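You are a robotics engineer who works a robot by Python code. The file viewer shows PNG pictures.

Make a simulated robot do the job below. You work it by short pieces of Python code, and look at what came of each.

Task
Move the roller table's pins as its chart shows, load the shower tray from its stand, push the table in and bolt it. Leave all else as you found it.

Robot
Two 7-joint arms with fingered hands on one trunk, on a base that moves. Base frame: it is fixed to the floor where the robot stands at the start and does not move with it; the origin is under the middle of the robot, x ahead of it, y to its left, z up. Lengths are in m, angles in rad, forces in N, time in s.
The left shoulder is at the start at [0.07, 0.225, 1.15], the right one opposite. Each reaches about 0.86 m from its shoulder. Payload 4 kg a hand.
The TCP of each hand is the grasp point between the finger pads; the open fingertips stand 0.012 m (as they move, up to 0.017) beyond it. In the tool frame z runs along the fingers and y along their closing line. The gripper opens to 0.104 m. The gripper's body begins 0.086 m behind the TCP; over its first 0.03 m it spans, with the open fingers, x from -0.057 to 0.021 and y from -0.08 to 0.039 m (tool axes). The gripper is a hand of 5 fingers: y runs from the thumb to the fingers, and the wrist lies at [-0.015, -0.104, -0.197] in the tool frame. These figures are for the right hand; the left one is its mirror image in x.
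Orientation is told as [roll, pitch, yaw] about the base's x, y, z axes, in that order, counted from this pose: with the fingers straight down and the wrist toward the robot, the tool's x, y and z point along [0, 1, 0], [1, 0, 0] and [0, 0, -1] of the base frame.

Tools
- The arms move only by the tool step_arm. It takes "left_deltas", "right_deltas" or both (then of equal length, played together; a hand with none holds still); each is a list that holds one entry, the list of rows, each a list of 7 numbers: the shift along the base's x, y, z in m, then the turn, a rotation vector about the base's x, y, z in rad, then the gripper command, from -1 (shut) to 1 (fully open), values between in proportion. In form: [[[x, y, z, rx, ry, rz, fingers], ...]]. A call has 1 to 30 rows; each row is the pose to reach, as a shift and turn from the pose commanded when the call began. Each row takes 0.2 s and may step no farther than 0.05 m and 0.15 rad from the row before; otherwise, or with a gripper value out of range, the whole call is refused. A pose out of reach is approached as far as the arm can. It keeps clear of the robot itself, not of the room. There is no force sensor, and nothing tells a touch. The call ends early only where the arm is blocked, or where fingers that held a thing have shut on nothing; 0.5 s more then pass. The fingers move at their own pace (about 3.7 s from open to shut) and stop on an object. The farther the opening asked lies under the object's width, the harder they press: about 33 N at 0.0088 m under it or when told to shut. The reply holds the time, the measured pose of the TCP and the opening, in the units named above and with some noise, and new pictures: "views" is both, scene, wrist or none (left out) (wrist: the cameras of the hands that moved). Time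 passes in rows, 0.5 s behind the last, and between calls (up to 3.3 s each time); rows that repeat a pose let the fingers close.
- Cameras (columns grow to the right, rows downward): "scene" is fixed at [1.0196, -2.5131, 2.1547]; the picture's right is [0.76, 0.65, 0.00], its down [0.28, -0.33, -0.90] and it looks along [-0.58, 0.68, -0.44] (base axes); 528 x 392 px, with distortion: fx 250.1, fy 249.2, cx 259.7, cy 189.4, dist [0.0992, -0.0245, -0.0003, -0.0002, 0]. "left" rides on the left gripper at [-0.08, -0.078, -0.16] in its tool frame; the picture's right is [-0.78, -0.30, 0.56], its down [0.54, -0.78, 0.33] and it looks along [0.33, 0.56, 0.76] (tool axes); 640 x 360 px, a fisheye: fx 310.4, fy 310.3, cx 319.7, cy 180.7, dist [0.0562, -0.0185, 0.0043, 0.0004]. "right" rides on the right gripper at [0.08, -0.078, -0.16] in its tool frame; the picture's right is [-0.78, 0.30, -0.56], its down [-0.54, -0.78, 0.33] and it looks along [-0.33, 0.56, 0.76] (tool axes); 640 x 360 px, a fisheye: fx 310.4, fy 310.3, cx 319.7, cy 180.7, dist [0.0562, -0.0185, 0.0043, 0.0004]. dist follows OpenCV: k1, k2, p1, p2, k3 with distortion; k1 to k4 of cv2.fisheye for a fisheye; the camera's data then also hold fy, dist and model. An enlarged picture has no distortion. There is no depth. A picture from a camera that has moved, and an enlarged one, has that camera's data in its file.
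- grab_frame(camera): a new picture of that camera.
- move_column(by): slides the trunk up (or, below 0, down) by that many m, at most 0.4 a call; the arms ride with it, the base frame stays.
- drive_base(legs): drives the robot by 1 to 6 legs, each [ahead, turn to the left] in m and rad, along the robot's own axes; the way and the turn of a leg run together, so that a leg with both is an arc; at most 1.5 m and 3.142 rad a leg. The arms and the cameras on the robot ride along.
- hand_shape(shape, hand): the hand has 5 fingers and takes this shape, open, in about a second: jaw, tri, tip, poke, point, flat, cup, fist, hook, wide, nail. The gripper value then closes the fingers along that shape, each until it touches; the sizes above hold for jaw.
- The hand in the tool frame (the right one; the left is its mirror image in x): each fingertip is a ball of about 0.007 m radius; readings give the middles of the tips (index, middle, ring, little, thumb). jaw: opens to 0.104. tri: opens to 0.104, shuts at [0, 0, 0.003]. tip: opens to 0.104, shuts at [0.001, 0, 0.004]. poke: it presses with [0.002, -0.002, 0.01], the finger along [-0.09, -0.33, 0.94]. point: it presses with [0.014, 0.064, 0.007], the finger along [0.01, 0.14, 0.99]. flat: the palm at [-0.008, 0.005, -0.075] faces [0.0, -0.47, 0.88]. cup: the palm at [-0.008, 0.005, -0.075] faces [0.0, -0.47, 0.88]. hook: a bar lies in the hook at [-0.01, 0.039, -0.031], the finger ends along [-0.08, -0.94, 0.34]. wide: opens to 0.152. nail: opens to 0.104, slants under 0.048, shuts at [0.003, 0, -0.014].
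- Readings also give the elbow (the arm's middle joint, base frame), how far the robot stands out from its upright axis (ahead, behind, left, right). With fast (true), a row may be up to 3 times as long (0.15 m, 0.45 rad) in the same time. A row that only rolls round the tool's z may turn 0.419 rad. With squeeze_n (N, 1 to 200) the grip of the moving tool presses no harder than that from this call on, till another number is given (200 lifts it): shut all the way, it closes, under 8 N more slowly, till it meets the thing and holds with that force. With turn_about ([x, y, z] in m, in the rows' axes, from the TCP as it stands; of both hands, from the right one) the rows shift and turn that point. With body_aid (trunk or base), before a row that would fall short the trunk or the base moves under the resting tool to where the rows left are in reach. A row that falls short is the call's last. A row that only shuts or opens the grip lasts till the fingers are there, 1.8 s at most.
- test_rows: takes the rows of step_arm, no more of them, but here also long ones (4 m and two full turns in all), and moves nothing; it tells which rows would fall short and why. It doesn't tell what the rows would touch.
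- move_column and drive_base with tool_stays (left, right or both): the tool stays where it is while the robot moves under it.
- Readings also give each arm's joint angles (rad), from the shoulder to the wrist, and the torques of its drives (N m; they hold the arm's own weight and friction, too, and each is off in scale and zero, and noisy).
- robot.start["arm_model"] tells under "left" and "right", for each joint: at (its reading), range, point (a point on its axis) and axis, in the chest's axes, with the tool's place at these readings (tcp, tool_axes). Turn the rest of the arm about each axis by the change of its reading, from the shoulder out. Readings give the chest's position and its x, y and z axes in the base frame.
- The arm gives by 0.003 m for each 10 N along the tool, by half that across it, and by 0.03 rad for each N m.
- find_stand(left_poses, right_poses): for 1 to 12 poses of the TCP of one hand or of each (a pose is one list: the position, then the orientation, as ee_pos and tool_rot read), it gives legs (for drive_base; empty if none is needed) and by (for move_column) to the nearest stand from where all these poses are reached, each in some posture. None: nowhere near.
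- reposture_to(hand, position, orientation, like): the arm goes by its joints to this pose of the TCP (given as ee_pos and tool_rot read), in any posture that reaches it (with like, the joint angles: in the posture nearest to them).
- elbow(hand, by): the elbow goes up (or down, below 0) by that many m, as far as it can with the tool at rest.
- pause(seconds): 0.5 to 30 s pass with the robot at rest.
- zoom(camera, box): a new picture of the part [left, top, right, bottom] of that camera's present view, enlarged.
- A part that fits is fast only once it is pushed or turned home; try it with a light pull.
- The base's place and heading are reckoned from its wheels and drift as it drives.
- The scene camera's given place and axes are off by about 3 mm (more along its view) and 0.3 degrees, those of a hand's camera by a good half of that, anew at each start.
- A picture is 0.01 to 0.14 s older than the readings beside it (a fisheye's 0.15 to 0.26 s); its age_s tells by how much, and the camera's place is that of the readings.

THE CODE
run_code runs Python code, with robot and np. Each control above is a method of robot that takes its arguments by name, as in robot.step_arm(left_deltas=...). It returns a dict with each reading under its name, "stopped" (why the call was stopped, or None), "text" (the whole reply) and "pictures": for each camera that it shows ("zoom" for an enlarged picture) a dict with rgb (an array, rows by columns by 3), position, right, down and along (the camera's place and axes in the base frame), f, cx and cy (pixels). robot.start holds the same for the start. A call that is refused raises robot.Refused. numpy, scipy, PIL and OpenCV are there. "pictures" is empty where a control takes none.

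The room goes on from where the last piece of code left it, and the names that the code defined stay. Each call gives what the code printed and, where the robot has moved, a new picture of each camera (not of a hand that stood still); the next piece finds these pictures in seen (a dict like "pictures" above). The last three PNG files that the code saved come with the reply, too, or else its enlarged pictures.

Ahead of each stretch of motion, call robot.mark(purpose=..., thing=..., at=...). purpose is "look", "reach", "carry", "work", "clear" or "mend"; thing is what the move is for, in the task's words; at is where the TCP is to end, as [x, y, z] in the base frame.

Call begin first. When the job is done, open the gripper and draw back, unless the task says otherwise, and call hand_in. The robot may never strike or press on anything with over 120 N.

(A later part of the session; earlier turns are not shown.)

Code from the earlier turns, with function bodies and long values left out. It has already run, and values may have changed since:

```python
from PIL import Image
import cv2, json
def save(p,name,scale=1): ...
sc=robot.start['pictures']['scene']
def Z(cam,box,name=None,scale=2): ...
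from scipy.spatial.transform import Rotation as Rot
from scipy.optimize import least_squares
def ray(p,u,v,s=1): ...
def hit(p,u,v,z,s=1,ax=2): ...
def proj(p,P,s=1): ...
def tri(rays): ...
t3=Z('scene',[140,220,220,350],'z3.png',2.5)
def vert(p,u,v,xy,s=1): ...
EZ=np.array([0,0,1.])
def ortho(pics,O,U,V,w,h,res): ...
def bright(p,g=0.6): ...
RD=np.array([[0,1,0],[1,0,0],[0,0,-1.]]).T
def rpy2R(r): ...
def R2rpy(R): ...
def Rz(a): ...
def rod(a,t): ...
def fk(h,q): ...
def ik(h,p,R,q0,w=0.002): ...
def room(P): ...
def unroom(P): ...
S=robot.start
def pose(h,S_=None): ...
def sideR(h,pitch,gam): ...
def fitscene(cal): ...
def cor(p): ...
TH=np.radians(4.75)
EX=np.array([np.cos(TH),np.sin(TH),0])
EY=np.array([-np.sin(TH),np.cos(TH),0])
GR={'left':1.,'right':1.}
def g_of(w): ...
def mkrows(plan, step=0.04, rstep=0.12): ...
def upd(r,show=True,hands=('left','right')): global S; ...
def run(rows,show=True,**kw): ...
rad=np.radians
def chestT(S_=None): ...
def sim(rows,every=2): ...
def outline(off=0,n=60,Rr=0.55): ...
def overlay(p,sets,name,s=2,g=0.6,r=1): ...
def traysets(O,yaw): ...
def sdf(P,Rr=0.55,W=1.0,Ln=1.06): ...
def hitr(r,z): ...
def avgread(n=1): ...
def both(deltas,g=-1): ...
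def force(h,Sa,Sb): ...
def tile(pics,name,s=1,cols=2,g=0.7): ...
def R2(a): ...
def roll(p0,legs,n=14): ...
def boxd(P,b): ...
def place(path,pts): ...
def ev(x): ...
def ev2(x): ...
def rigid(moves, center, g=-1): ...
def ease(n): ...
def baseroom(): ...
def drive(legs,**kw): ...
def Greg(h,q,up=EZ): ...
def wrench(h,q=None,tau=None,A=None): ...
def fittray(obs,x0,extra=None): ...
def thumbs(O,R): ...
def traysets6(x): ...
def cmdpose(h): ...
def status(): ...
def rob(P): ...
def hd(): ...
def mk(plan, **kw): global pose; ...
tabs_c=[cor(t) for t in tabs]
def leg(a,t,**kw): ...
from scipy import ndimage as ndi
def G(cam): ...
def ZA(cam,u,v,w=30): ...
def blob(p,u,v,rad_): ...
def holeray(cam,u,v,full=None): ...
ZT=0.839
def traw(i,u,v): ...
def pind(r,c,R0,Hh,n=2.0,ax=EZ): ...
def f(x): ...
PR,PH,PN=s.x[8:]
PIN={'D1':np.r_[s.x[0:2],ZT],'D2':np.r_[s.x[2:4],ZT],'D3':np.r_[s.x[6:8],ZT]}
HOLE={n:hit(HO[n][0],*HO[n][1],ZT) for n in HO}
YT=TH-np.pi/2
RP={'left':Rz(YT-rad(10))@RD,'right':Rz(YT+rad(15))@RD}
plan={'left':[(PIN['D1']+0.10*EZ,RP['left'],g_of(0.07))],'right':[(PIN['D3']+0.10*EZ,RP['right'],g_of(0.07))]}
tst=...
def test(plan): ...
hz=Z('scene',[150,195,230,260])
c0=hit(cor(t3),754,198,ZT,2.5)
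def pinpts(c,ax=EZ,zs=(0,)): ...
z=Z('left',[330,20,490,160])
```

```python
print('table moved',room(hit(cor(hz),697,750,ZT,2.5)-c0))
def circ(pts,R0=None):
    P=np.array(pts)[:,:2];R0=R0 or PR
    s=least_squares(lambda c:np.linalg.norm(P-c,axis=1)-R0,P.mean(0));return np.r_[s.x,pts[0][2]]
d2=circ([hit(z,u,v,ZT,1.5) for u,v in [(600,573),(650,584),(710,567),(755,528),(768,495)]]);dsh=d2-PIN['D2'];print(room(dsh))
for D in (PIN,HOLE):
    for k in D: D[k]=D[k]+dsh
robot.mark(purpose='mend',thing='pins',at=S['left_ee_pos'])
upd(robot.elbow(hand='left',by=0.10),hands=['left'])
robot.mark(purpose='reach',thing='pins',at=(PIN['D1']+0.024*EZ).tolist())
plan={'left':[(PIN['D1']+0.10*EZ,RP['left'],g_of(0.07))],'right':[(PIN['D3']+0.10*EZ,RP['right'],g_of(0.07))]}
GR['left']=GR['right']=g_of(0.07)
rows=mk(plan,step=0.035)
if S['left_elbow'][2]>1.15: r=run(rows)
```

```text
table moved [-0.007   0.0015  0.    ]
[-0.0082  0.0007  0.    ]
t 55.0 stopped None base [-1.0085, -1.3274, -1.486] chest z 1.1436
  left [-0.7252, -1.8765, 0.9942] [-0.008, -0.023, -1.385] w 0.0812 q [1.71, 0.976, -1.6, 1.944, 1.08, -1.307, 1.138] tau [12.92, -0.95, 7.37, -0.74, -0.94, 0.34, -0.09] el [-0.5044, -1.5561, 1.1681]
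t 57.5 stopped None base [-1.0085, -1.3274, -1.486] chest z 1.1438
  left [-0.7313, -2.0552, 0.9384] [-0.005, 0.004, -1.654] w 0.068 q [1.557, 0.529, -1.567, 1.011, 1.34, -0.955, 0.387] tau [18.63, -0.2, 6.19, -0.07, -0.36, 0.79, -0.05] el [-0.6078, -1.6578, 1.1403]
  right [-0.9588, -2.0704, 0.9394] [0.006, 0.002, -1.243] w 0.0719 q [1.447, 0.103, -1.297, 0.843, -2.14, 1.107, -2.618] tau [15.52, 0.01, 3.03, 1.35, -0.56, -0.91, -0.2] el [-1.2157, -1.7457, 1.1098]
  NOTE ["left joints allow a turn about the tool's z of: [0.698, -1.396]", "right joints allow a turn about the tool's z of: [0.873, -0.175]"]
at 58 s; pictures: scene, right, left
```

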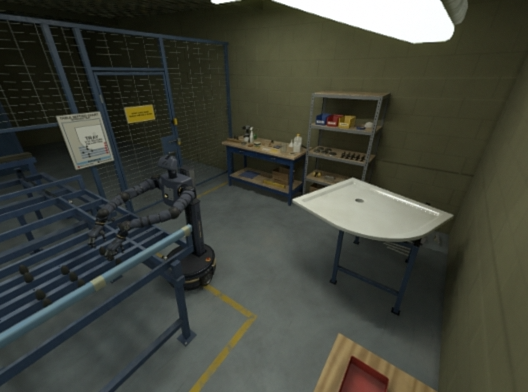

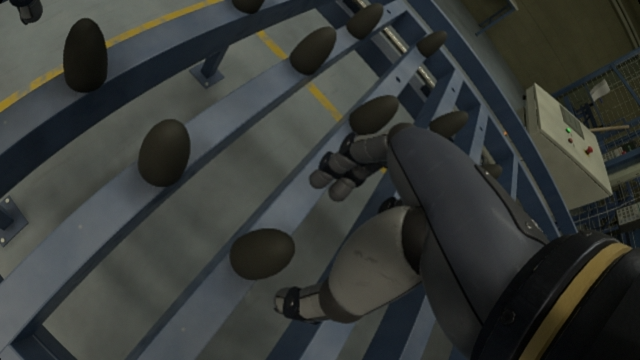

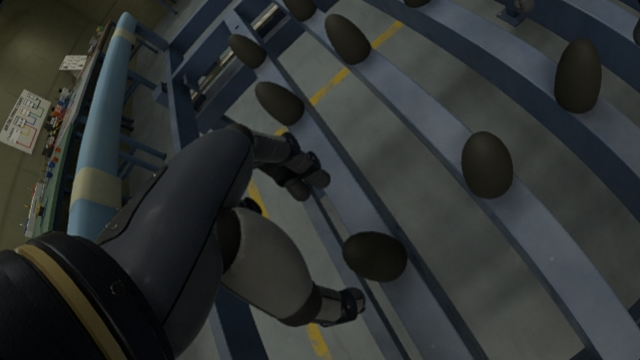

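```python
def ZP(cam,P,w=45):
    uv=proj(G(cam),P)[0];return ZA(cam,*uv,w)
def ov(p,sets,g=.5):
    overlay(p,sets,'tmp.jpg',1,g);return np.array(Image.open('tmp.jpg'))
zs_=(0,.03,.055,.066)
zz=[(ZP('left',PIN['D1']+.02*EZ),'D1'),(ZP('right',PIN['D3']+.02*EZ),'D3'),(ZP('right',PIN['D1']+.02*EZ),'D1'),(ZP('left',PIN['D3']+.02*EZ),'D3')]
tile([ov(z,[(pinpts(PIN[k],zs=zs_),(255,0,0))]) for z,k in zz],'z1.png',0.9,g=1)
bz1=Z('left',[140,10,270,120]);save(bright(bz1,.5),'z2.png',1.5)
```

```text
at 58 s; pictures: z1.png, z2.png
```

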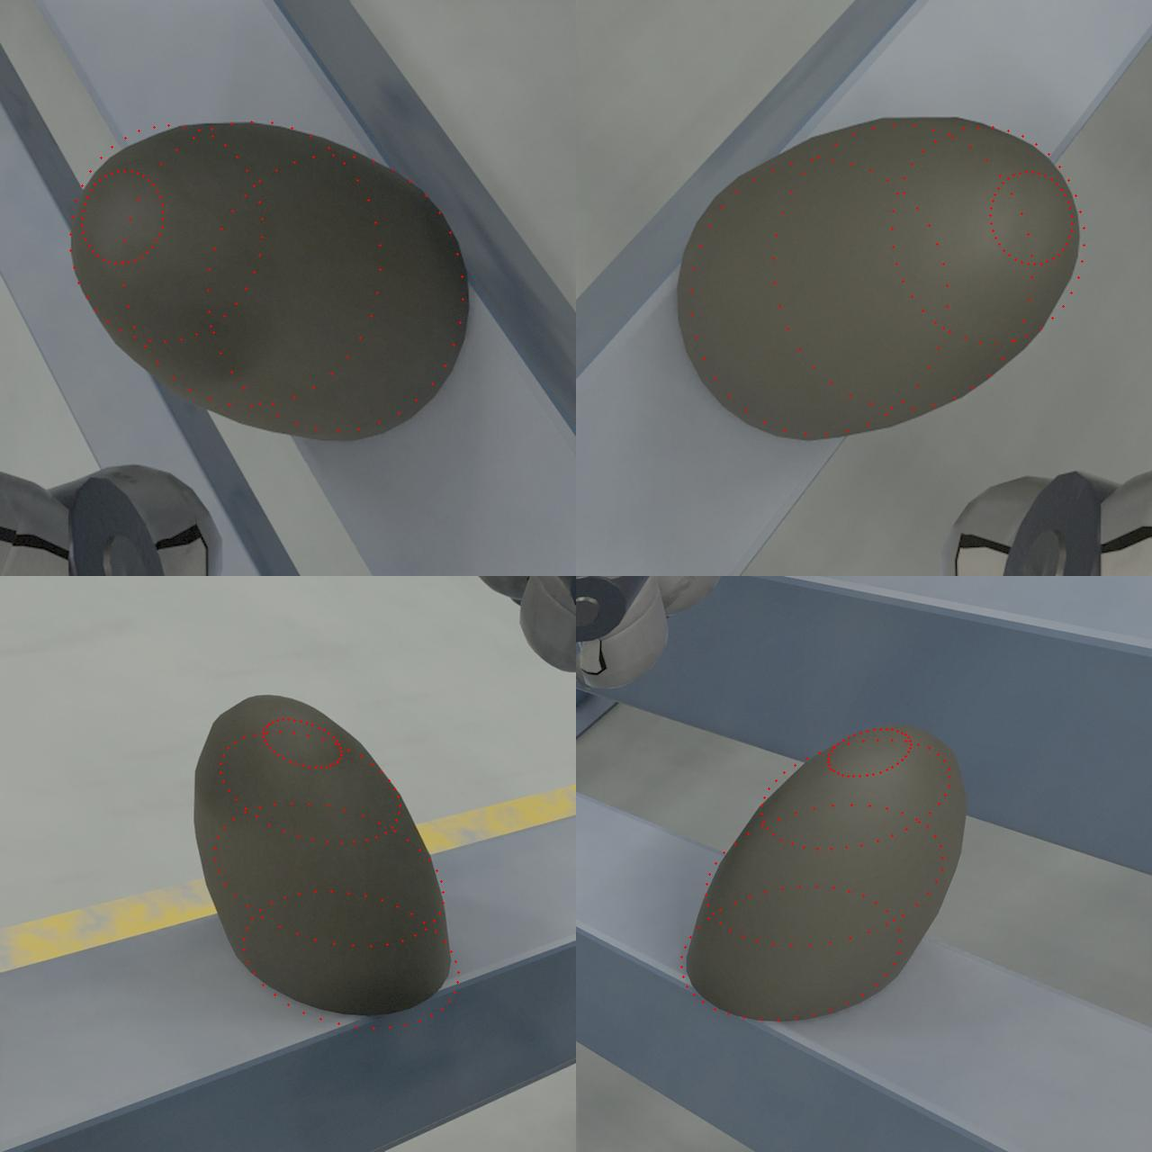

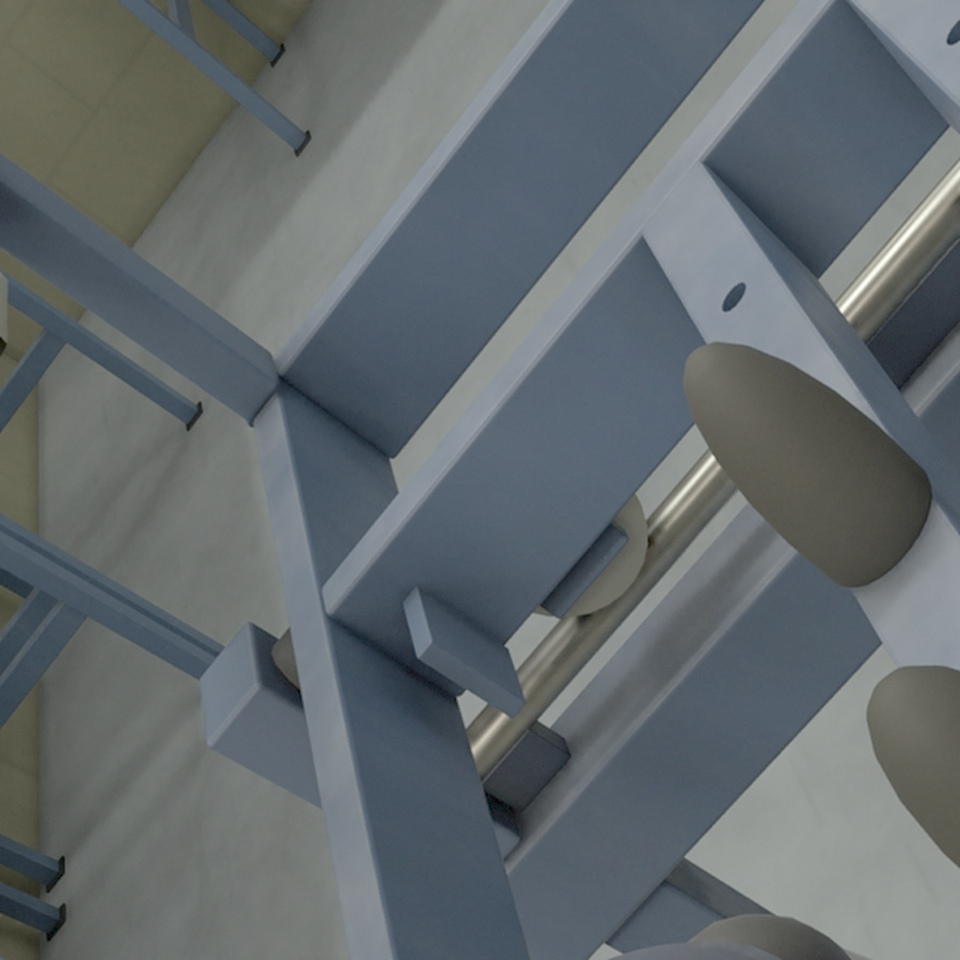

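```python
ZT=0.841
for D in (PIN,HOLE):
    for k in D: D[k][2]=ZT
pk={'left':'D1','right':'D3'}
plan={h:[(PIN[k]+0.024*EZ,RP[h],g_of(0.056),4),(PIN[k]+0.024*EZ,RP[h],-1,1)] for h,k in pk.items()}
r=run(mk(plan),squeeze_n=15)
print(S['left_fingertips'],S['right_fingertips'])
Spick=dict(S)
if r['stopped'] is None and min(S['left_gripper_width'],S['right_gripper_width'])>0.03:
    robot.mark(purpose='carry',thing='pins',at=(HOLE['E2']+0.024*EZ).tolist())
    r=run(both([[0,0,z] for z in (0.008,0.025,0.05,0.07,0.08)]))
    print(S['left_fingertips'],S['right_fingertips'])
    zz=[ZP(c,pose(h)[0]-0.035*EZ,55) for c,h in (('left','left'),('right','right'),('right','left'),('left','right'))]
    tile(zz,'z1.png',0.9,g=.5)
    sz=Z('scene',[85,222,145,272]);save(bright(sz,.6),'z2.png',2)
```

```text
t 61.0 stopped None base [-1.0085, -1.3274, -1.486] chest z 1.1438
  left [-0.7326, -2.0542, 0.8663] [0.002, 0.007, -1.667] w 0.0337 q [1.433, 0.515, -1.571, 0.981, 1.279, -0.843, 0.386] tau [19.69, 1.04, 6.11, 0.32, -0.35, 0.78, -0.06] el [-0.6112, -1.6594, 1.1029]
  right [-0.9599, -2.069, 0.8647] [-0.002, 0.003, -1.225] w 0.0322 q [1.346, 0.087, -1.347, 0.792, -2.176, 0.977, -2.623] tau [15.25, -0.83, 2.81, 1.46, -0.45, -1.0, -0.18] el [-1.2103, -1.7412, 1.0721]
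  NOTE ["left joints allow a turn about the tool's z of: [0.698, -1.396]", "right joints allow a turn about the tool's z of: [0.873, -0.175]"]
[[-0.0092, 0.023, 0.0041], [0.009, 0.0216, 0.004], [0.0249, -0.0053, -0.0643], [0.0366, -0.0065, -0.0695], [0.0002, -0.0264, 0.0033]] [[0.0089, 0.0217, 0.0038], [-0.0085, 0.0212, 0.0034], [-0.0243, -0.0066, -0.0641], [-0.0354, -0.006, -0.0704], [-0.0005, -0.0277, 0.0028]]
t 62.4 stopped None base [-1.0085, -1.3274, -1.486] chest z 1.1424
  left [-0.7301, -2.0532, 0.9443] [0.002, 0.007, -1.667] w 0.0324 q [1.566, 0.541, -1.559, 1.026, 1.342, -0.972, 0.37] tau [19.33, -0.15, 6.59, -0.26, -0.31, 0.75, -0.08] el [-0.6032, -1.6592, 1.1421]
  right [-0.9594, -2.0689, 0.9455] [-0.002, 0.001, -1.225] w 0.0326 q [1.468, 0.105, -1.316, 0.846, -2.112, 1.108, -2.632] tau [16.14, -0.03, 3.29, 1.26, -0.48, -0.96, -0.23] el [-1.2144, -1.7448, 1.1133]
  NOTE ["left joints allow a turn about the tool's z of: [0.698, -1.396]", "right joints allow a turn about the tool's z of: [0.873, -0.175]"]
[[-0.0092, 0.023, 0.0041], [0.009, 0.0216, 0.004], [0.0257, -0.005, -0.0654], [0.0369, -0.0059, -0.0718], [-0.0007, -0.0257, 0.0027]] [[0.01, 0.0213, 0.004], [-0.0094, 0.0196, 0.0028], [-0.025, -0.0034, -0.0664], [-0.0365, -0.0048, -0.0714], [-0.0005, -0.0277, 0.0028]]
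at 62 s; pictures: scene, right, left, z1.png, z2.png
```

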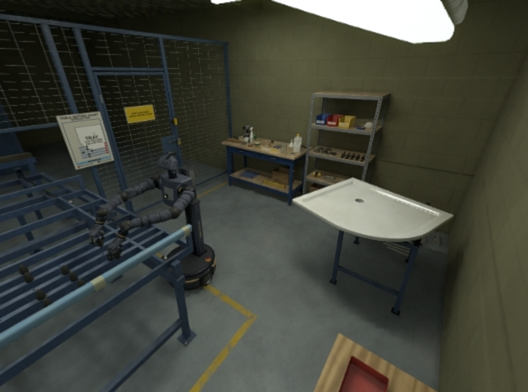

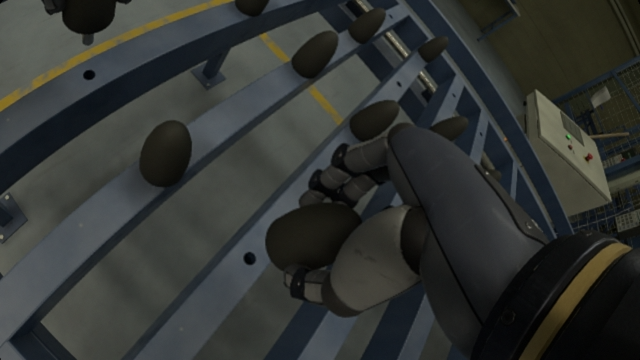

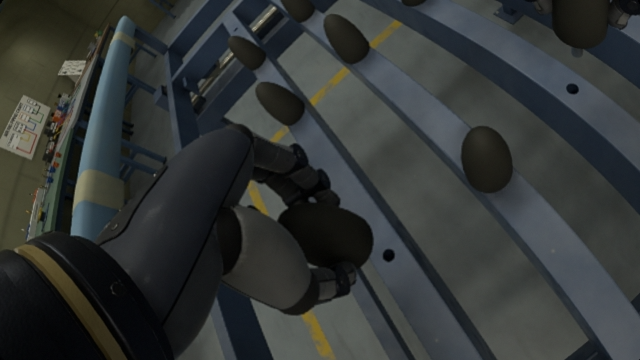

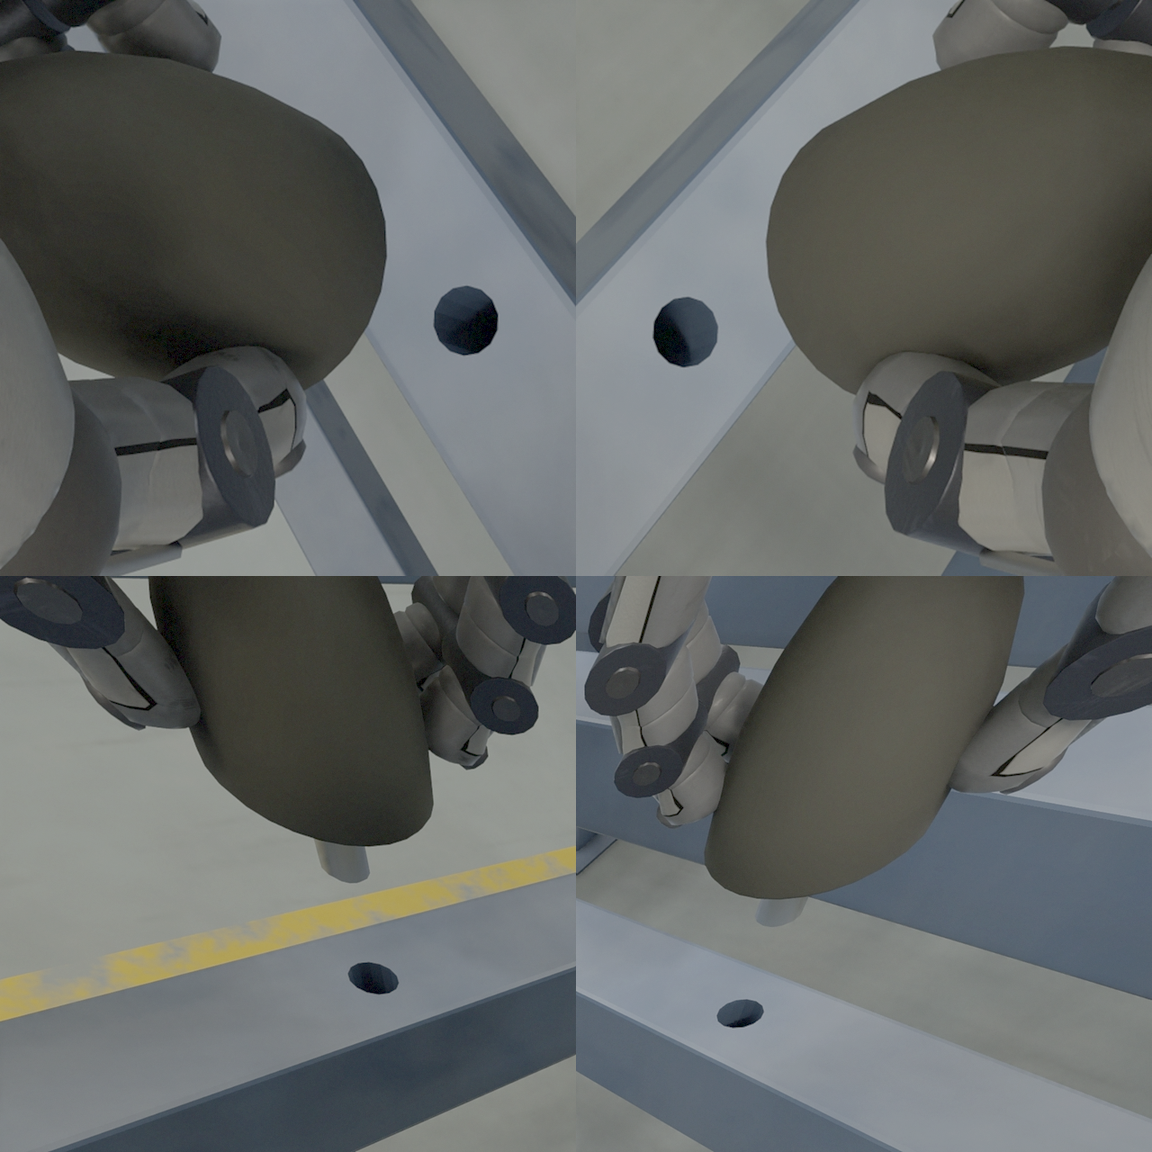

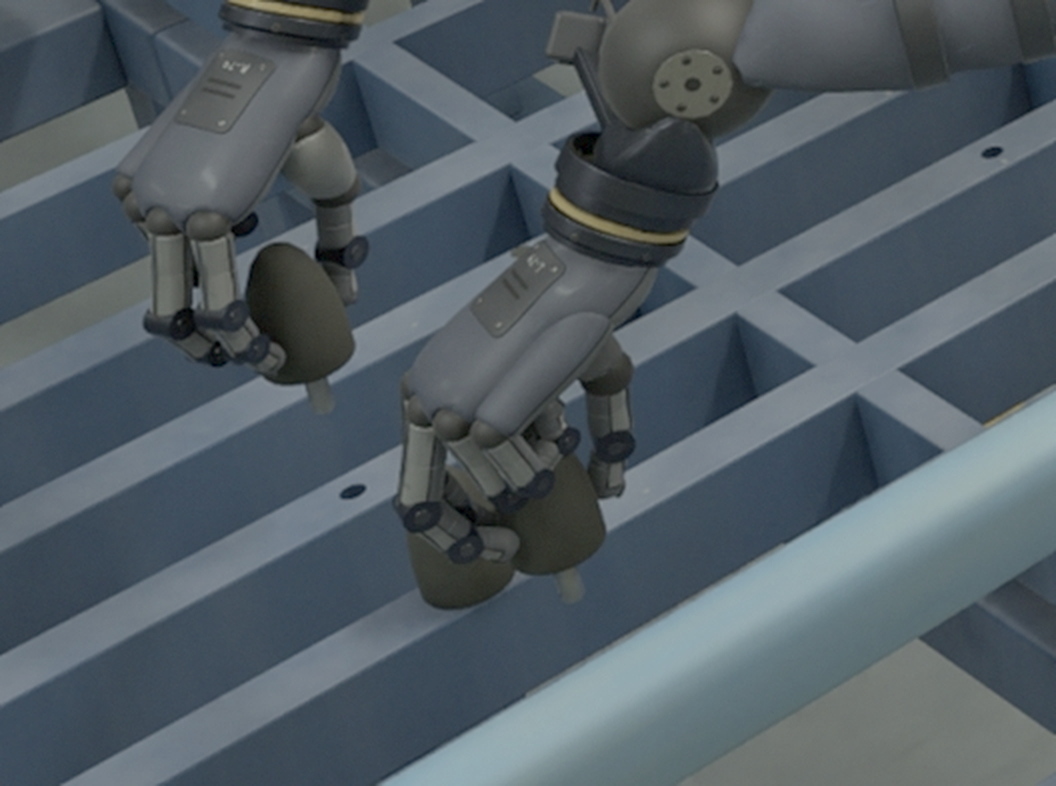

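```python
from scipy.spatial import ConvexHull
PZ=np.array([0,0.002,0.012,0.025,0.04,0.052,0.062,0.067,0.069])
PRR=np.array([0.0195,0.02,0.02,0.0195,0.0177,0.0147,0.0098,0.005,0.001]);SL=0.03
_a=np.linspace(0,2*np.pi,72,endpoint=False)
def rings(x,zs,rs):
    ax=np.array([x[3],x[4],1.]);ax/=np.linalg.norm(ax);u=np.cross(ax,[1,0,0]);u/=np.linalg.norm(u);v=np.cross(ax,u)
    C=np.outer(np.cos(_a),u)+np.outer(np.sin(_a),v)
    return np.vstack([x[:3]+ax*z+r*C for z,r in zip(zs,rs)])
def axis(x): ax=np.array([x[3],x[4],1.]);return ax/np.linalg.norm(ax)
def hull(p,P): uv=proj(p,P);return ConvexHull(uv),uv
def hd_(p,P,pts): H,_=hull(p,P);return (pts@H.equations[:,:2].T+H.equations[:,2]).max(1)
def edges(p,x,N=18):
    H,uv=hull(p,rings(x,PZ,PRR));V=uv[H.vertices];V=np.r_[V,V[:1]];L=np.r_[0,np.cumsum(np.linalg.norm(np.diff(V,axis=0),axis=1))]
    t=np.arange(0,L[-1],7);C=np.c_[np.interp(t,L,V[:,0]),np.interp(t,L,V[:,1])]
    T=np.roll(C,-1,0)-np.roll(C,1,0);Nn=np.c_[T[:,1],-T[:,0]];Nn/=np.linalg.norm(Nn,axis=1)[:,None]
    im=np.log(cv2.GaussianBlur(p['rgb'].astype(np.float32),(0,0),1.0)+6);lin=cv2.GaussianBlur(p['rgb'].astype(np.float32),(0,0),1.0);s=np.arange(-N-6,N+6.01,.5);out=[]
    for c,n in zip(C,Nn):
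        Q=c+s[:,None]*n
        if Q.min()<1 or Q[:,0].max()>im.shape[1]-2 or Q[:,1].max()>im.shape[0]-2: continue
        v=np.stack([ndi.map_coordinates(lin[...,k],Q[:,::-1].T,order=1) for k in range(3)],1)
        g=np.linalg.norm(np.gradient(v,axis=0),axis=1);i=12+np.argmax(g[12:-12])
        a,b=v[i-12:i-4].mean(0),v[i+4:i+12].mean(0)
        if a[2]/a[0]<0.9 and (b[2]/b[0]>1.1 or (b[2]/b[0]>0.85 and b.mean()>1.8*a.mean() and b[1]>=b[0])) and b.mean()>0.9*a.mean(): out.append(Q[i])
    return np.array(out).reshape(-1,2)
def fitpin(pics,x0,fixax=False,extra=None):
    x=np.array(x0,float)
    for N in (26,12,6):
        E=[edges(p,x,N) for p in pics]
        def f(x): return np.concatenate([hd_(p,rings(x,PZ,PRR),e) for p,e in zip(pics,E) if len(e)]+[x[3:]*(1e4 if fixax else 10)]+([extra(x)] if extra else []))
        s=least_squares(f,x,loss='soft_l1',f_scale=1,x_scale=[.001]*3+[.02]*2);x=s.x
    return x,E,np.median(np.abs(s.fun))
def drawfit(p,x,e=None,more=[]):
    im=bright(p,.5).copy()
    for P,c in ((rings(x,PZ,PRR),(255,0,0)),(rings(x,[-SL],[0.005]),(255,255,0)),*more):
        H,uv=hull(p,P);cv2.polylines(im,[np.round(uv[H.vertices]*8).astype(np.int32)],True,c,1,cv2.LINE_AA,3)
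    if e is not None:
        for u,v in e: cv2.circle(im,(int(round(u)),int(round(v))),1,(0,255,0),-1)
    return im
def hray(p,P,r=0.008):
    uv=proj(p,P)[0];rp=np.linalg.norm(proj(p,P+r*np.array([EX,EY]))-uv,axis=1).max()
    a,b,k=blob(p,*uv,rp*1.3);yy,xx=np.nonzero(k&~ndi.binary_erosion(k))
    Q=np.array([hit(p,u,v,P[2]) for u,v in zip(xx,yy)])[:,:2]
    s=least_squares(lambda c:np.linalg.norm(Q-c[:2],axis=1)-c[2],np.r_[Q.mean(0),.006],loss='soft_l1',f_scale=.0002)
    d=np.r_[s.x[:2],P[2]]-p['position'];return (p['position'],d/np.linalg.norm(d)),s.x[2]
def shifted(p,r,P):
    o,d=r;q=dict(p);q['position']=o+(P-o)-((P-o)@d)*d;return q
IM={}
for h,o_,k in (('left','right','D1'),('right','left','D3')):
    ps=[ZP(c,pose(h)[0]-0.025*EZ,72) for c in (h,o_)]
    rr=[hray(p,PIN[k]) for p in ps];P,e=tri([r[0] for r in rr]);print(h,'hole',P,e,[r[1] for r in rr])
    ps=[shifted(p,r[0],P) for p,r in zip(ps,rr)]
    x,E,m=fitpin(ps,np.r_[pose(h)[0]-0.025*EZ,0,0]);print(' pin-hole',room(x[:3]-P),'tilt',x[3:],m,'pin-tcp',room(x[:3]-pose(h)[0]));IM[h]=(ps,x,E,P)
ps=[ZP(c,PIN['D2']+.02*EZ,50) for c in ('left','right')]
x,E,m=fitpin(ps,np.r_[PIN['D2'],0,0]);print('D2',x,m,PIN['D2']);IM['D2']=(ps,x,E,None)
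tile([drawfit(p,IM[h][1],e) for h in IM for p,e in zip(IM[h][0],IM[h][2])],'z1.png',0.75,cols=3,g=1)
```

```text
left hole [-0.7343 -2.0521  0.849 ] [0.0001, 0.0001] [np.float64(0.005915274661390074), np.float64(0.005824747797903489)]
 pin-hole [ 0.0017 -0.0004  0.0724] tilt [-0.0118  0.0132] 0.6128837997367498 pin-tcp [-0.0024  0.0011 -0.0229]
right hole [-0.9579 -2.0681  0.8442] [0.0005, 0.0005] [np.float64(0.0059372181078174765), np.float64(0.005635863667872418)]
 pin-hole [ 0.0007 -0.      0.0776] tilt [0.007  0.0062] 0.9857419017432676 pin-tcp [ 0.0023  0.0006 -0.0237]
D2 [-0.8465 -2.0599  0.8462  0.0016 -0.0059] 1.2196891898255586 [-0.8459 -2.0624  0.841 ]
at 62 s; pictures: z1.png
```

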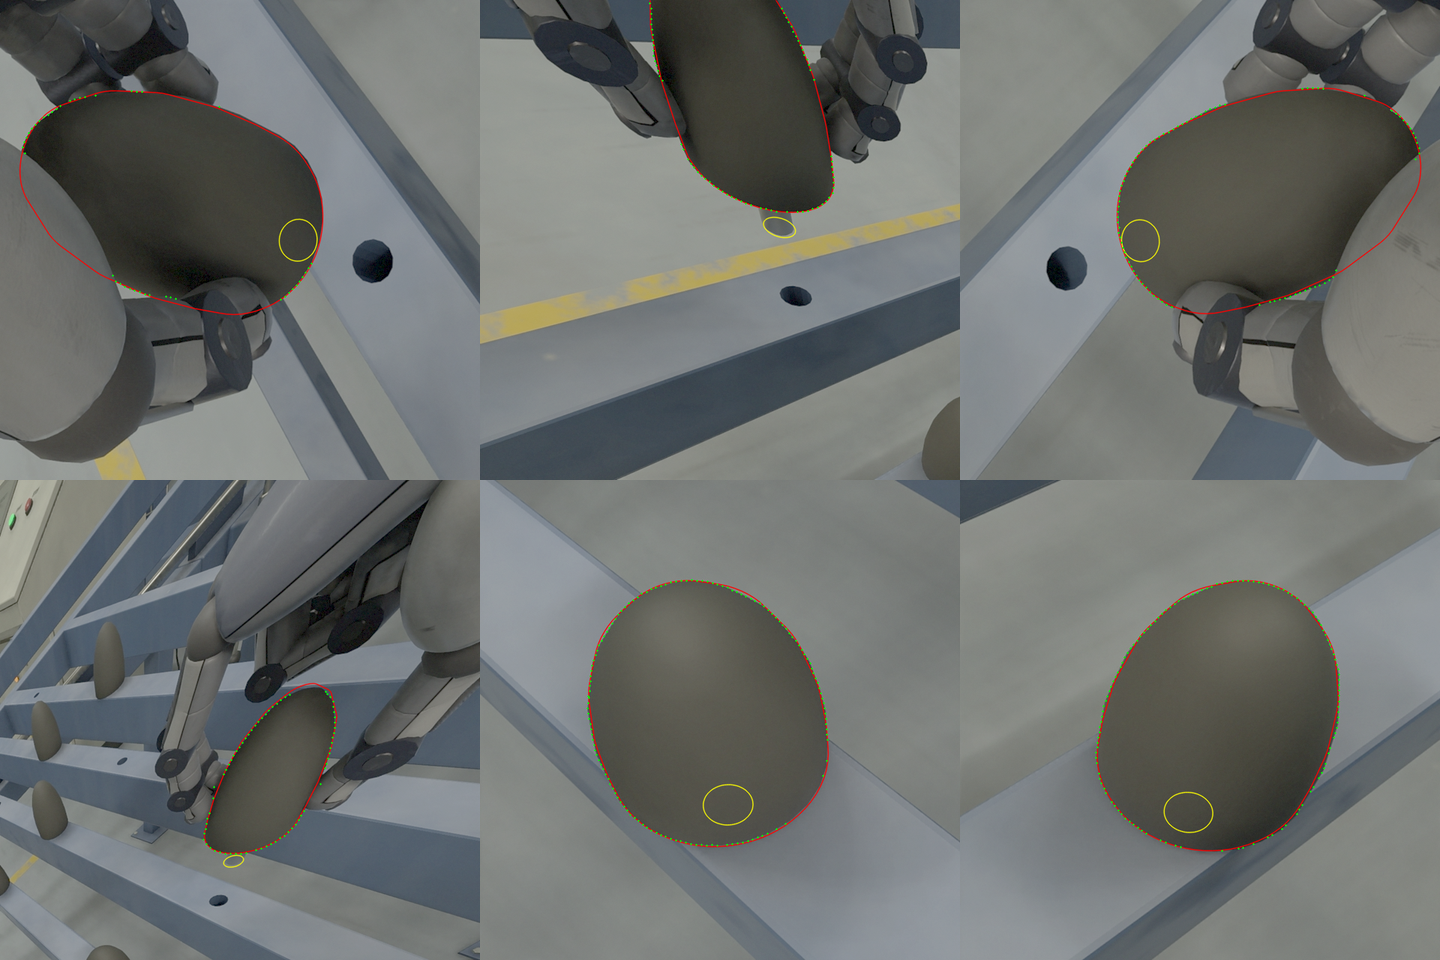

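```python
ZT=0.842
for D in (PIN,HOLE):
    for k in D: D[k][2]=ZT
OFF={h:IM[h][1][:3]-pose(h)[0] for h in ('left','right')}
PIN['D2']=np.r_[IM['D2'][1][:2]+[0,-0.001],ZT]
ZPICK={h:cmdpose(h)[0][2]-0.08 for h in OFF};print(ZPICK)
r=upd(robot.move_column(by=0.10,tool_stays='both'))
tg={'left':'E2','right':'E4'}
plan={h:[(np.r_[(HOLE[k]-OFF[h])[:2],ZPICK[h]+0.074],RP[h],-1)] for h,k in tg.items()}
if r['stopped'] is None and test(plan):
    rows=mk(plan);sim({'left_deltas':rows['left_deltas']},3)
    r=run(rows)
```

```text
{'left': np.float64(0.8647698065518672), 'right': np.float64(0.8647757545205459)}
t 64.6 stopped None base [-1.0085, -1.3274, -1.486] chest z 1.2431
  left [-0.7288, -2.0532, 0.9438] [0.002, 0.007, -1.667] w 0.0324 q [1.412, 0.51, -1.602, 0.962, 1.286, -0.796, 0.386] tau [19.93, 1.41, 6.05, 0.57, -0.35, 0.71, -0.03] el [-0.6138, -1.661, 1.1976]
  right [-0.9589, -2.0692, 0.9437] [-0.007, 0.005, -1.221] w 0.0326 q [1.311, 0.07, -1.337, 0.759, -2.203, 0.948, -2.641] tau [15.48, -0.02, 2.92, 1.85, -0.51, -0.93, -0.16] el [-1.2058, -1.7397, 1.1631]
['every row is in reach']
left
0 [ 1.41  0.61 -1.63  1.2   1.16 -0.82  0.57] 0.0 el [-0.72  -1.589  1.198] lowtip [-0.92  -1.972  0.939]
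3 [ 1.39  0.79 -1.64  1.72  0.89 -0.97  0.97] 0.0 el [-0.672 -1.552  1.198] lowtip [-0.953 -1.867  0.937]
6 [ 1.34  0.87 -1.66  2.11  0.69 -1.16  1.25] 0.0 el [-0.653 -1.531  1.188] lowtip [-0.985 -1.762  0.935]
9 [ 1.25  0.84 -1.7   2.43  0.5  -1.43  1.5 ] 0.0 el [-0.661 -1.533  1.166] lowtip [-1.017 -1.657  0.934]
t 67.1 stopped None base [-1.0085, -1.3274, -1.486] chest z 1.2437
  left [-0.8649, -1.7137, 0.9395] [0.003, 0.002, -1.673] w 0.0324 q [1.292, 0.824, -1.733, 2.429, 0.518, -1.429, 1.529] tau [11.75, 1.29, 5.75, 2.21, -0.93, 0.16, -0.09] el [-0.5336, -1.586, 1.1754]
  right [-1.0976, -1.7153, 0.9424] [-0.005, 0.009, -1.227] w 0.0326 q [1.018, 0.894, -1.47, 2.494, -2.658, 1.477, -1.826] tau [7.05, 3.13, 3.14, 1.68, -0.86, -0.19, -0.3] el [-1.4582, -1.6291, 1.1276]
  NOTE ["left joints allow a turn about the tool's z of: [4.363, -1.396]", "right joints allow a turn about the tool's z of: [5.236, -0.873]"]
at 67 s; pictures: scene, right, left
```

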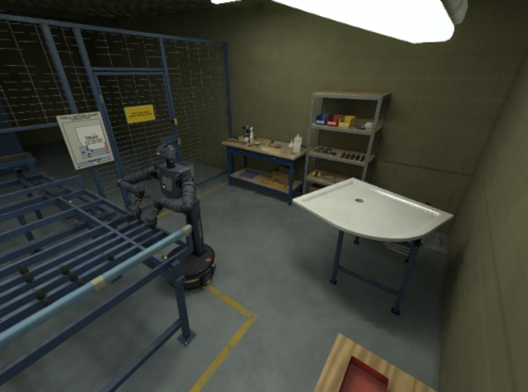

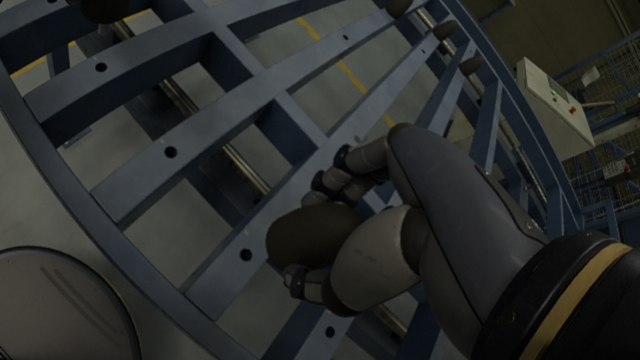

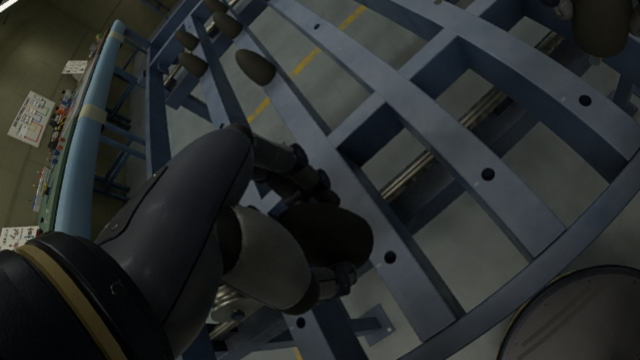

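```python
print(G('left')['position'],G('left')['position'],G('left')['along'],G('left')['along'])
# table model from the scene camera (room axes, before the table rolled)
approx={'E5':(680,652),'E4':(680,710),'E3':(672,767),'E2':(672,824),'C4':(380,709),'B3':(294,767)}
TM={}
for k,(u,v) in approx.items():
    P=unroom([-2.6+.002*v,-3+.002*u,0.83]);c=tabs_c[0]['position'];P=hitr((c,P-c),ZT)
    best=[t for t in tabs_c if 20<proj(t,P)[0,0]<508 and 20<proj(t,P)[0,1]<373]
    TM[k]=np.mean([room(hit(t,*blob(t,*proj(t,P)[0],7)[:2],ZT)) for t in best],0)
print(TM)
pitch=(TM['E2'][0]-TM['E5'][0])/3;print(pitch)
HOLE['E3']=HOLE['E2']+(HOLE['E2']-HOLE['E1'])
HOLE['D3']=PIN['D3'];HOLE['D1']=PIN['D1']
OB={}
for cam,ks in (('left',['E1','E2','E3','E4','D3']),('right',['E2','E3','E4','E5','D3'])):
    for k in ks:
        p=ZP(cam,HOLE[k],22);rr,rad_=hray(p,HOLE[k]);OB[cam,k]=rr;print(cam,k,room(hitr(rr,ZT)),round(rad_,4))
```

```text
[-0.9377 -1.628   1.1006] [-0.9377 -1.628   1.1006] [ 0.278  -0.5869 -0.7604] [ 0.278  -0.5869 -0.7604]
{'E5': array([-1.4016, -1.5618,  0.842 ]), 'E4': array([-0.9827, -1.812 ,  0.842 ]), 'E3': array([-1.0476, -1.6642,  0.842 ]), 'E2': array([-0.936 , -1.6644,  0.842 ]), 'C4': array([-1.1615, -2.2429,  0.842 ]), 'B3': array([-1.0492, -2.4128,  0.842 ])}
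0.15519129093155323
left E1 [-0.8938 -1.6358  0.842 ] 0.0059
left E2 [-1.0073 -1.6337  0.842 ] 0.0059
left E3 [-1.1179 -1.6317  0.842 ] 0.0059
left E4 [-1.2293 -1.6148  0.842 ] 0.0059
left D3 [-1.1242 -1.9764  0.842 ] 0.0058
right E2 [-1.007  -1.6326  0.842 ] 0.0059
right E3 [-1.1176 -1.6304  0.842 ] 0.0059
right E4 [-1.2291 -1.6134  0.842 ] 0.0059
right E5 [-1.3432 -1.6112  0.842 ] 0.0059
right D3 [-1.125  -1.9727  0.842 ] 0.0057
at 67 s; pictures: 222_zoom.png, 224_zoom.png, 226_zoom.png
```

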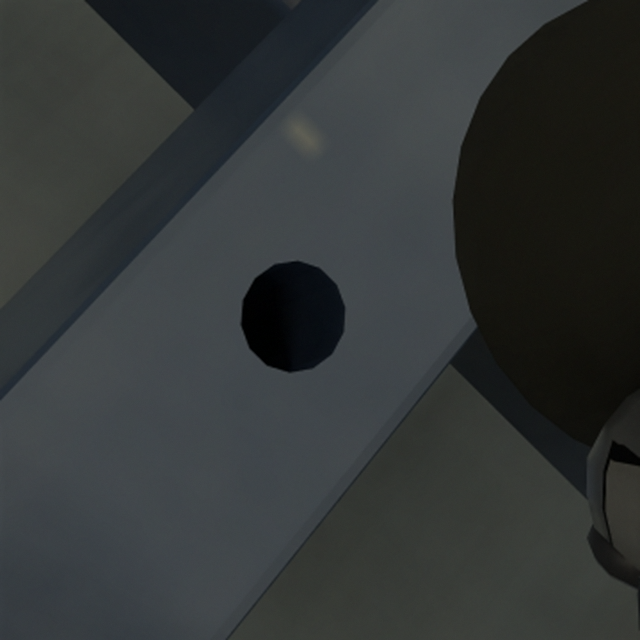

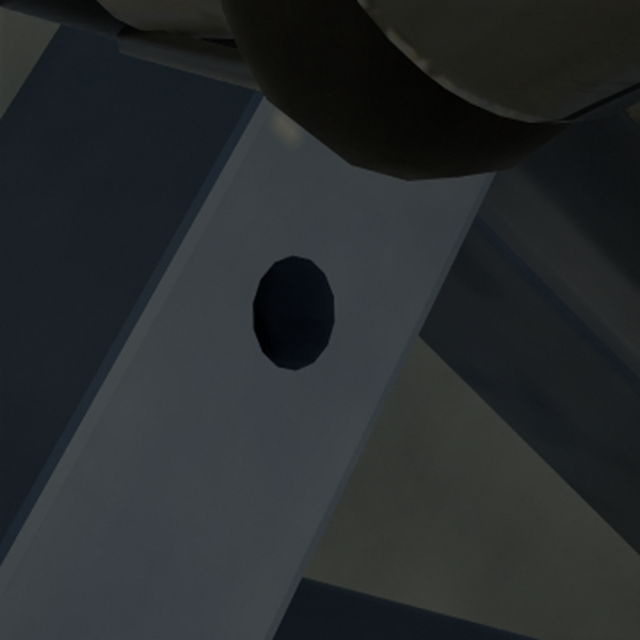

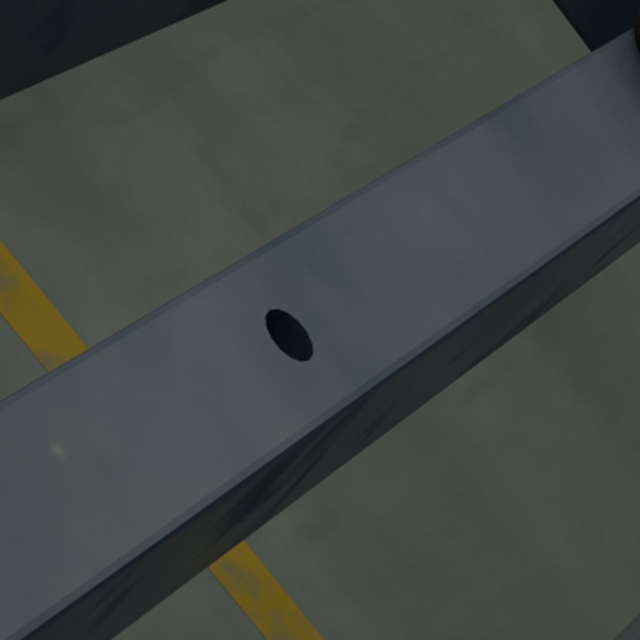

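```python
ZT=0.841
for k in ('E1','E2','E3','E4','E5'):
    HOLE[k]=np.mean([hitr(OB[c,k],ZT) for c in ('left','right') if (c,k) in OB],0)
XP={}
def measure(h,k,cams=None,name=None,holecams=None):
    o_='right' if h=='left' else 'left';cams=cams or (h,o_);c0=pose(h)[0]+OFF[h];ps=[]
    for c in cams:
        p=ZP(c,c0+0.01*EZ,68 if c==h else 50)
        if holecams is None or c in holecams:
            rr,_=hray(ZP(c,HOLE[k],22),HOLE[k]);p=shifted(p,rr,HOLE[k])
        ps.append(p)
    zp=ZT+cmdpose(h)[0][2]-ZPICK[h];zp=(zp+ZT+pose(h)[0][2]-ZPICK[h])/2
    x,E,m=fitpin(ps,np.r_[c0,0,0],extra=lambda x:np.full(20,(x[2]-zp)/0.002))
    tip=x[:3]-SL*axis(x);XP[h]=x
    print(h,k,'base-hole',(room(x[:3]-HOLE[k])*1000).round(1),'tip-hole',(room(tip-HOLE[k])*1000).round(1),'tilt',room([x[3],x[4],0])[:2].round(3),'res',round(m,2),'zprior',round((zp-ZT)*1000,1),'meas-cmd',(room(pose(h)[0]-cmdpose(h)[0])*1000).round(1))
    return [drawfit(p,x,e) for p,e in zip(ps,E)]
tile(measure('left','E2')+measure('right','E4'),'z1.png',0.9,g=1)
```

```text
left E2 base-hole [ 0.3 -0.9 76.9] tip-hole [ 0.2 -1.8 46.9] tilt [0.001 0.028] res 1.06 zprior 74.4 meas-cmd [2.  0.3 0.7]
right E4 base-hole [-4.  -0.3 78.1] tip-hole [-4.5 -0.4 48.1] tilt [0.017 0.003] res 1.05 zprior 75.8 meas-cmd [-2.3 -2.1  3.7]
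at 67 s; pictures: scene, z1.png
```

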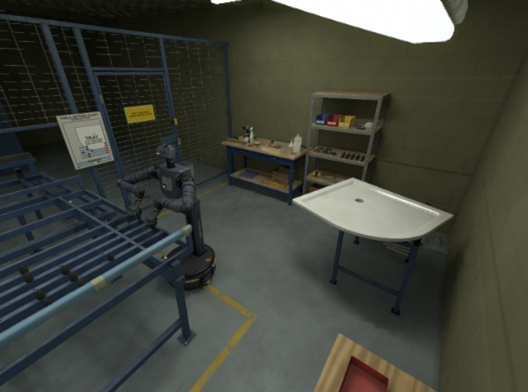

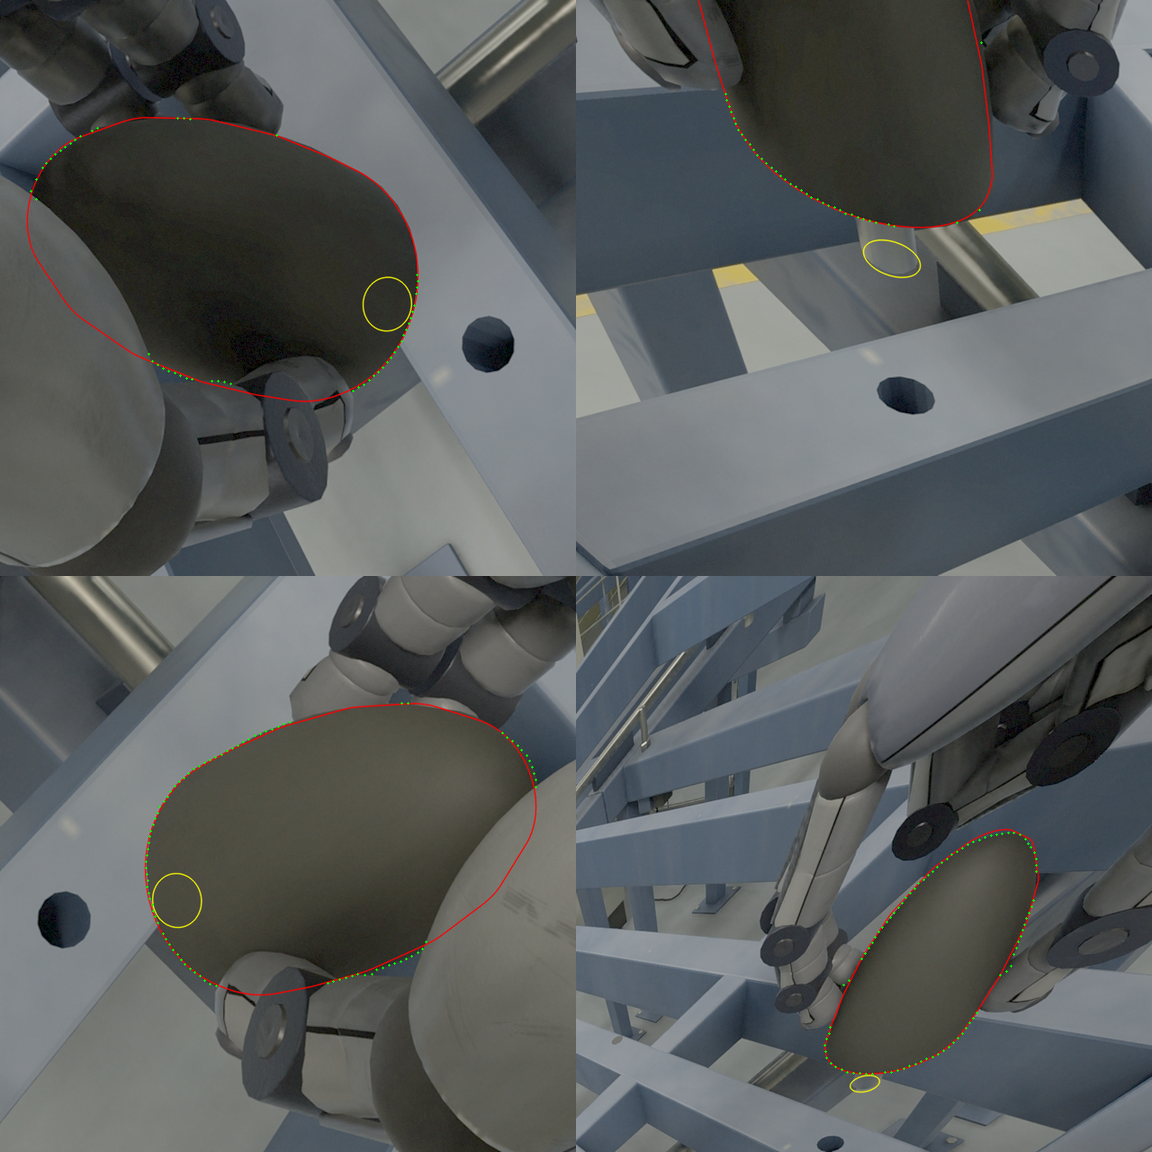

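```python
import inspect
def edges(p,x,N=18):
    H,uv=hull(p,rings(x,PZ,PRR));V=uv[H.vertices];V=np.r_[V,V[:1]];L=np.r_[0,np.cumsum(np.linalg.norm(np.diff(V,axis=0),axis=1))]
    t=np.arange(0,L[-1],7);C=np.c_[np.interp(t,L,V[:,0]),np.interp(t,L,V[:,1])]
    T=np.roll(C,-1,0)-np.roll(C,1,0);Nn=np.c_[T[:,1],-T[:,0]];Nn/=np.linalg.norm(Nn,axis=1)[:,None]
    lin=cv2.GaussianBlur(p['rgb'].astype(np.float32),(0,0),1.0)+.5;s=np.arange(-N-6,N+6.01,.5);out=[]
    for c,n in zip(C,Nn):
        Q=c+s[:,None]*n
        if Q.min()<1 or Q[:,0].max()>lin.shape[1]-2 or Q[:,1].max()>lin.shape[0]-2: continue
        v=np.stack([ndi.map_coordinates(lin[...,k],Q[:,::-1].T,order=1) for k in range(3)],1)
        g=np.linalg.norm(np.gradient(v,axis=0),axis=1);i=12+np.argmax(g[12:-12])
        a,b=v[i-12:i-4].mean(0),v[i+4:i+12].mean(0)
        if a[2]/a[0]<1.02 and (b[2]/b[0]>1.15 or (b[2]/b[0]>0.85 and b.mean()>1.8*a.mean() and b[1]>=b[0])) and b.mean()>0.9*a.mean(): out.append(Q[i])
    return np.array(out).reshape(-1,2)
def nudge(d,g=-1,**kw):
    # d: hand -> list of room-axis shifts in mm
    return run({h+'_deltas':[[[*map(float,unroom(np.array(v[:3])/1000.)),0,0,0,g if len(v)<4 else v[3]] for v in vs]] for h,vs in d.items()},**kw)
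r=nudge({'left':[(0.7,1.1,-18),(1,1.6,-33),(1,1.6,-40)],'right':[(2,-.7,-18),(3,-1,-33),(3,-1,-40)]})
def tipview(h,k,w=20):
    o_='right' if h=='left' else 'left'
    p=ZP(o_,HOLE[k]+0.006*EZ,w);q=Z('scene',[int(a) for a in np.r_[SH[k]-[10,9],SH[k]+[10,6]]])
    return p,q
SH={}
for k,(X,Y) in dict(E1=(-0.821,-1.664),E2=(-0.936,-1.6644),E3=(-1.0476,-1.6642),E4=(-1.16,-1.649),E5=(-1.275,-1.649)).items(): SH[k]=proj(cor(sc),unroom([X-0.008,Y,ZT]))[0]
TV={h:tipview(h,tg[h]) for h in tg}
tile([TV['left'][0],TV['left'][1],TV['right'][0],TV['right'][1]],'z1.png',0.9,g=.5)
```

```text
t 68.2 stopped None base [-1.0085, -1.3274, -1.486] chest z 1.2436
  left [-0.8667, -1.7115, 0.899] [0.003, 0.002, -1.673] w 0.0319 q [1.208, 0.813, -1.805, 2.368, 0.38, -1.372, 1.555] tau [10.66, 2.19, 5.53, 2.7, -1.04, 0.11, -0.09] el [-0.5354, -1.5827, 1.1539]
  right [-1.0956, -1.7125, 0.9007] [-0.005, 0.009, -1.227] w 0.0325 q [0.934, 0.878, -1.534, 2.421, -2.796, 1.405, -1.813] tau [6.68, 4.33, 2.89, 3.01, -0.96, -0.44, -0.16] el [-1.4499, -1.6182, 1.111]
  NOTE ["left joints allow a turn about the tool's z of: [1.047, -1.396]", "right joints allow a turn about the tool's z of: [0.698, -0.873]"]
at 68 s; pictures: scene, right, left, z1.png
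```

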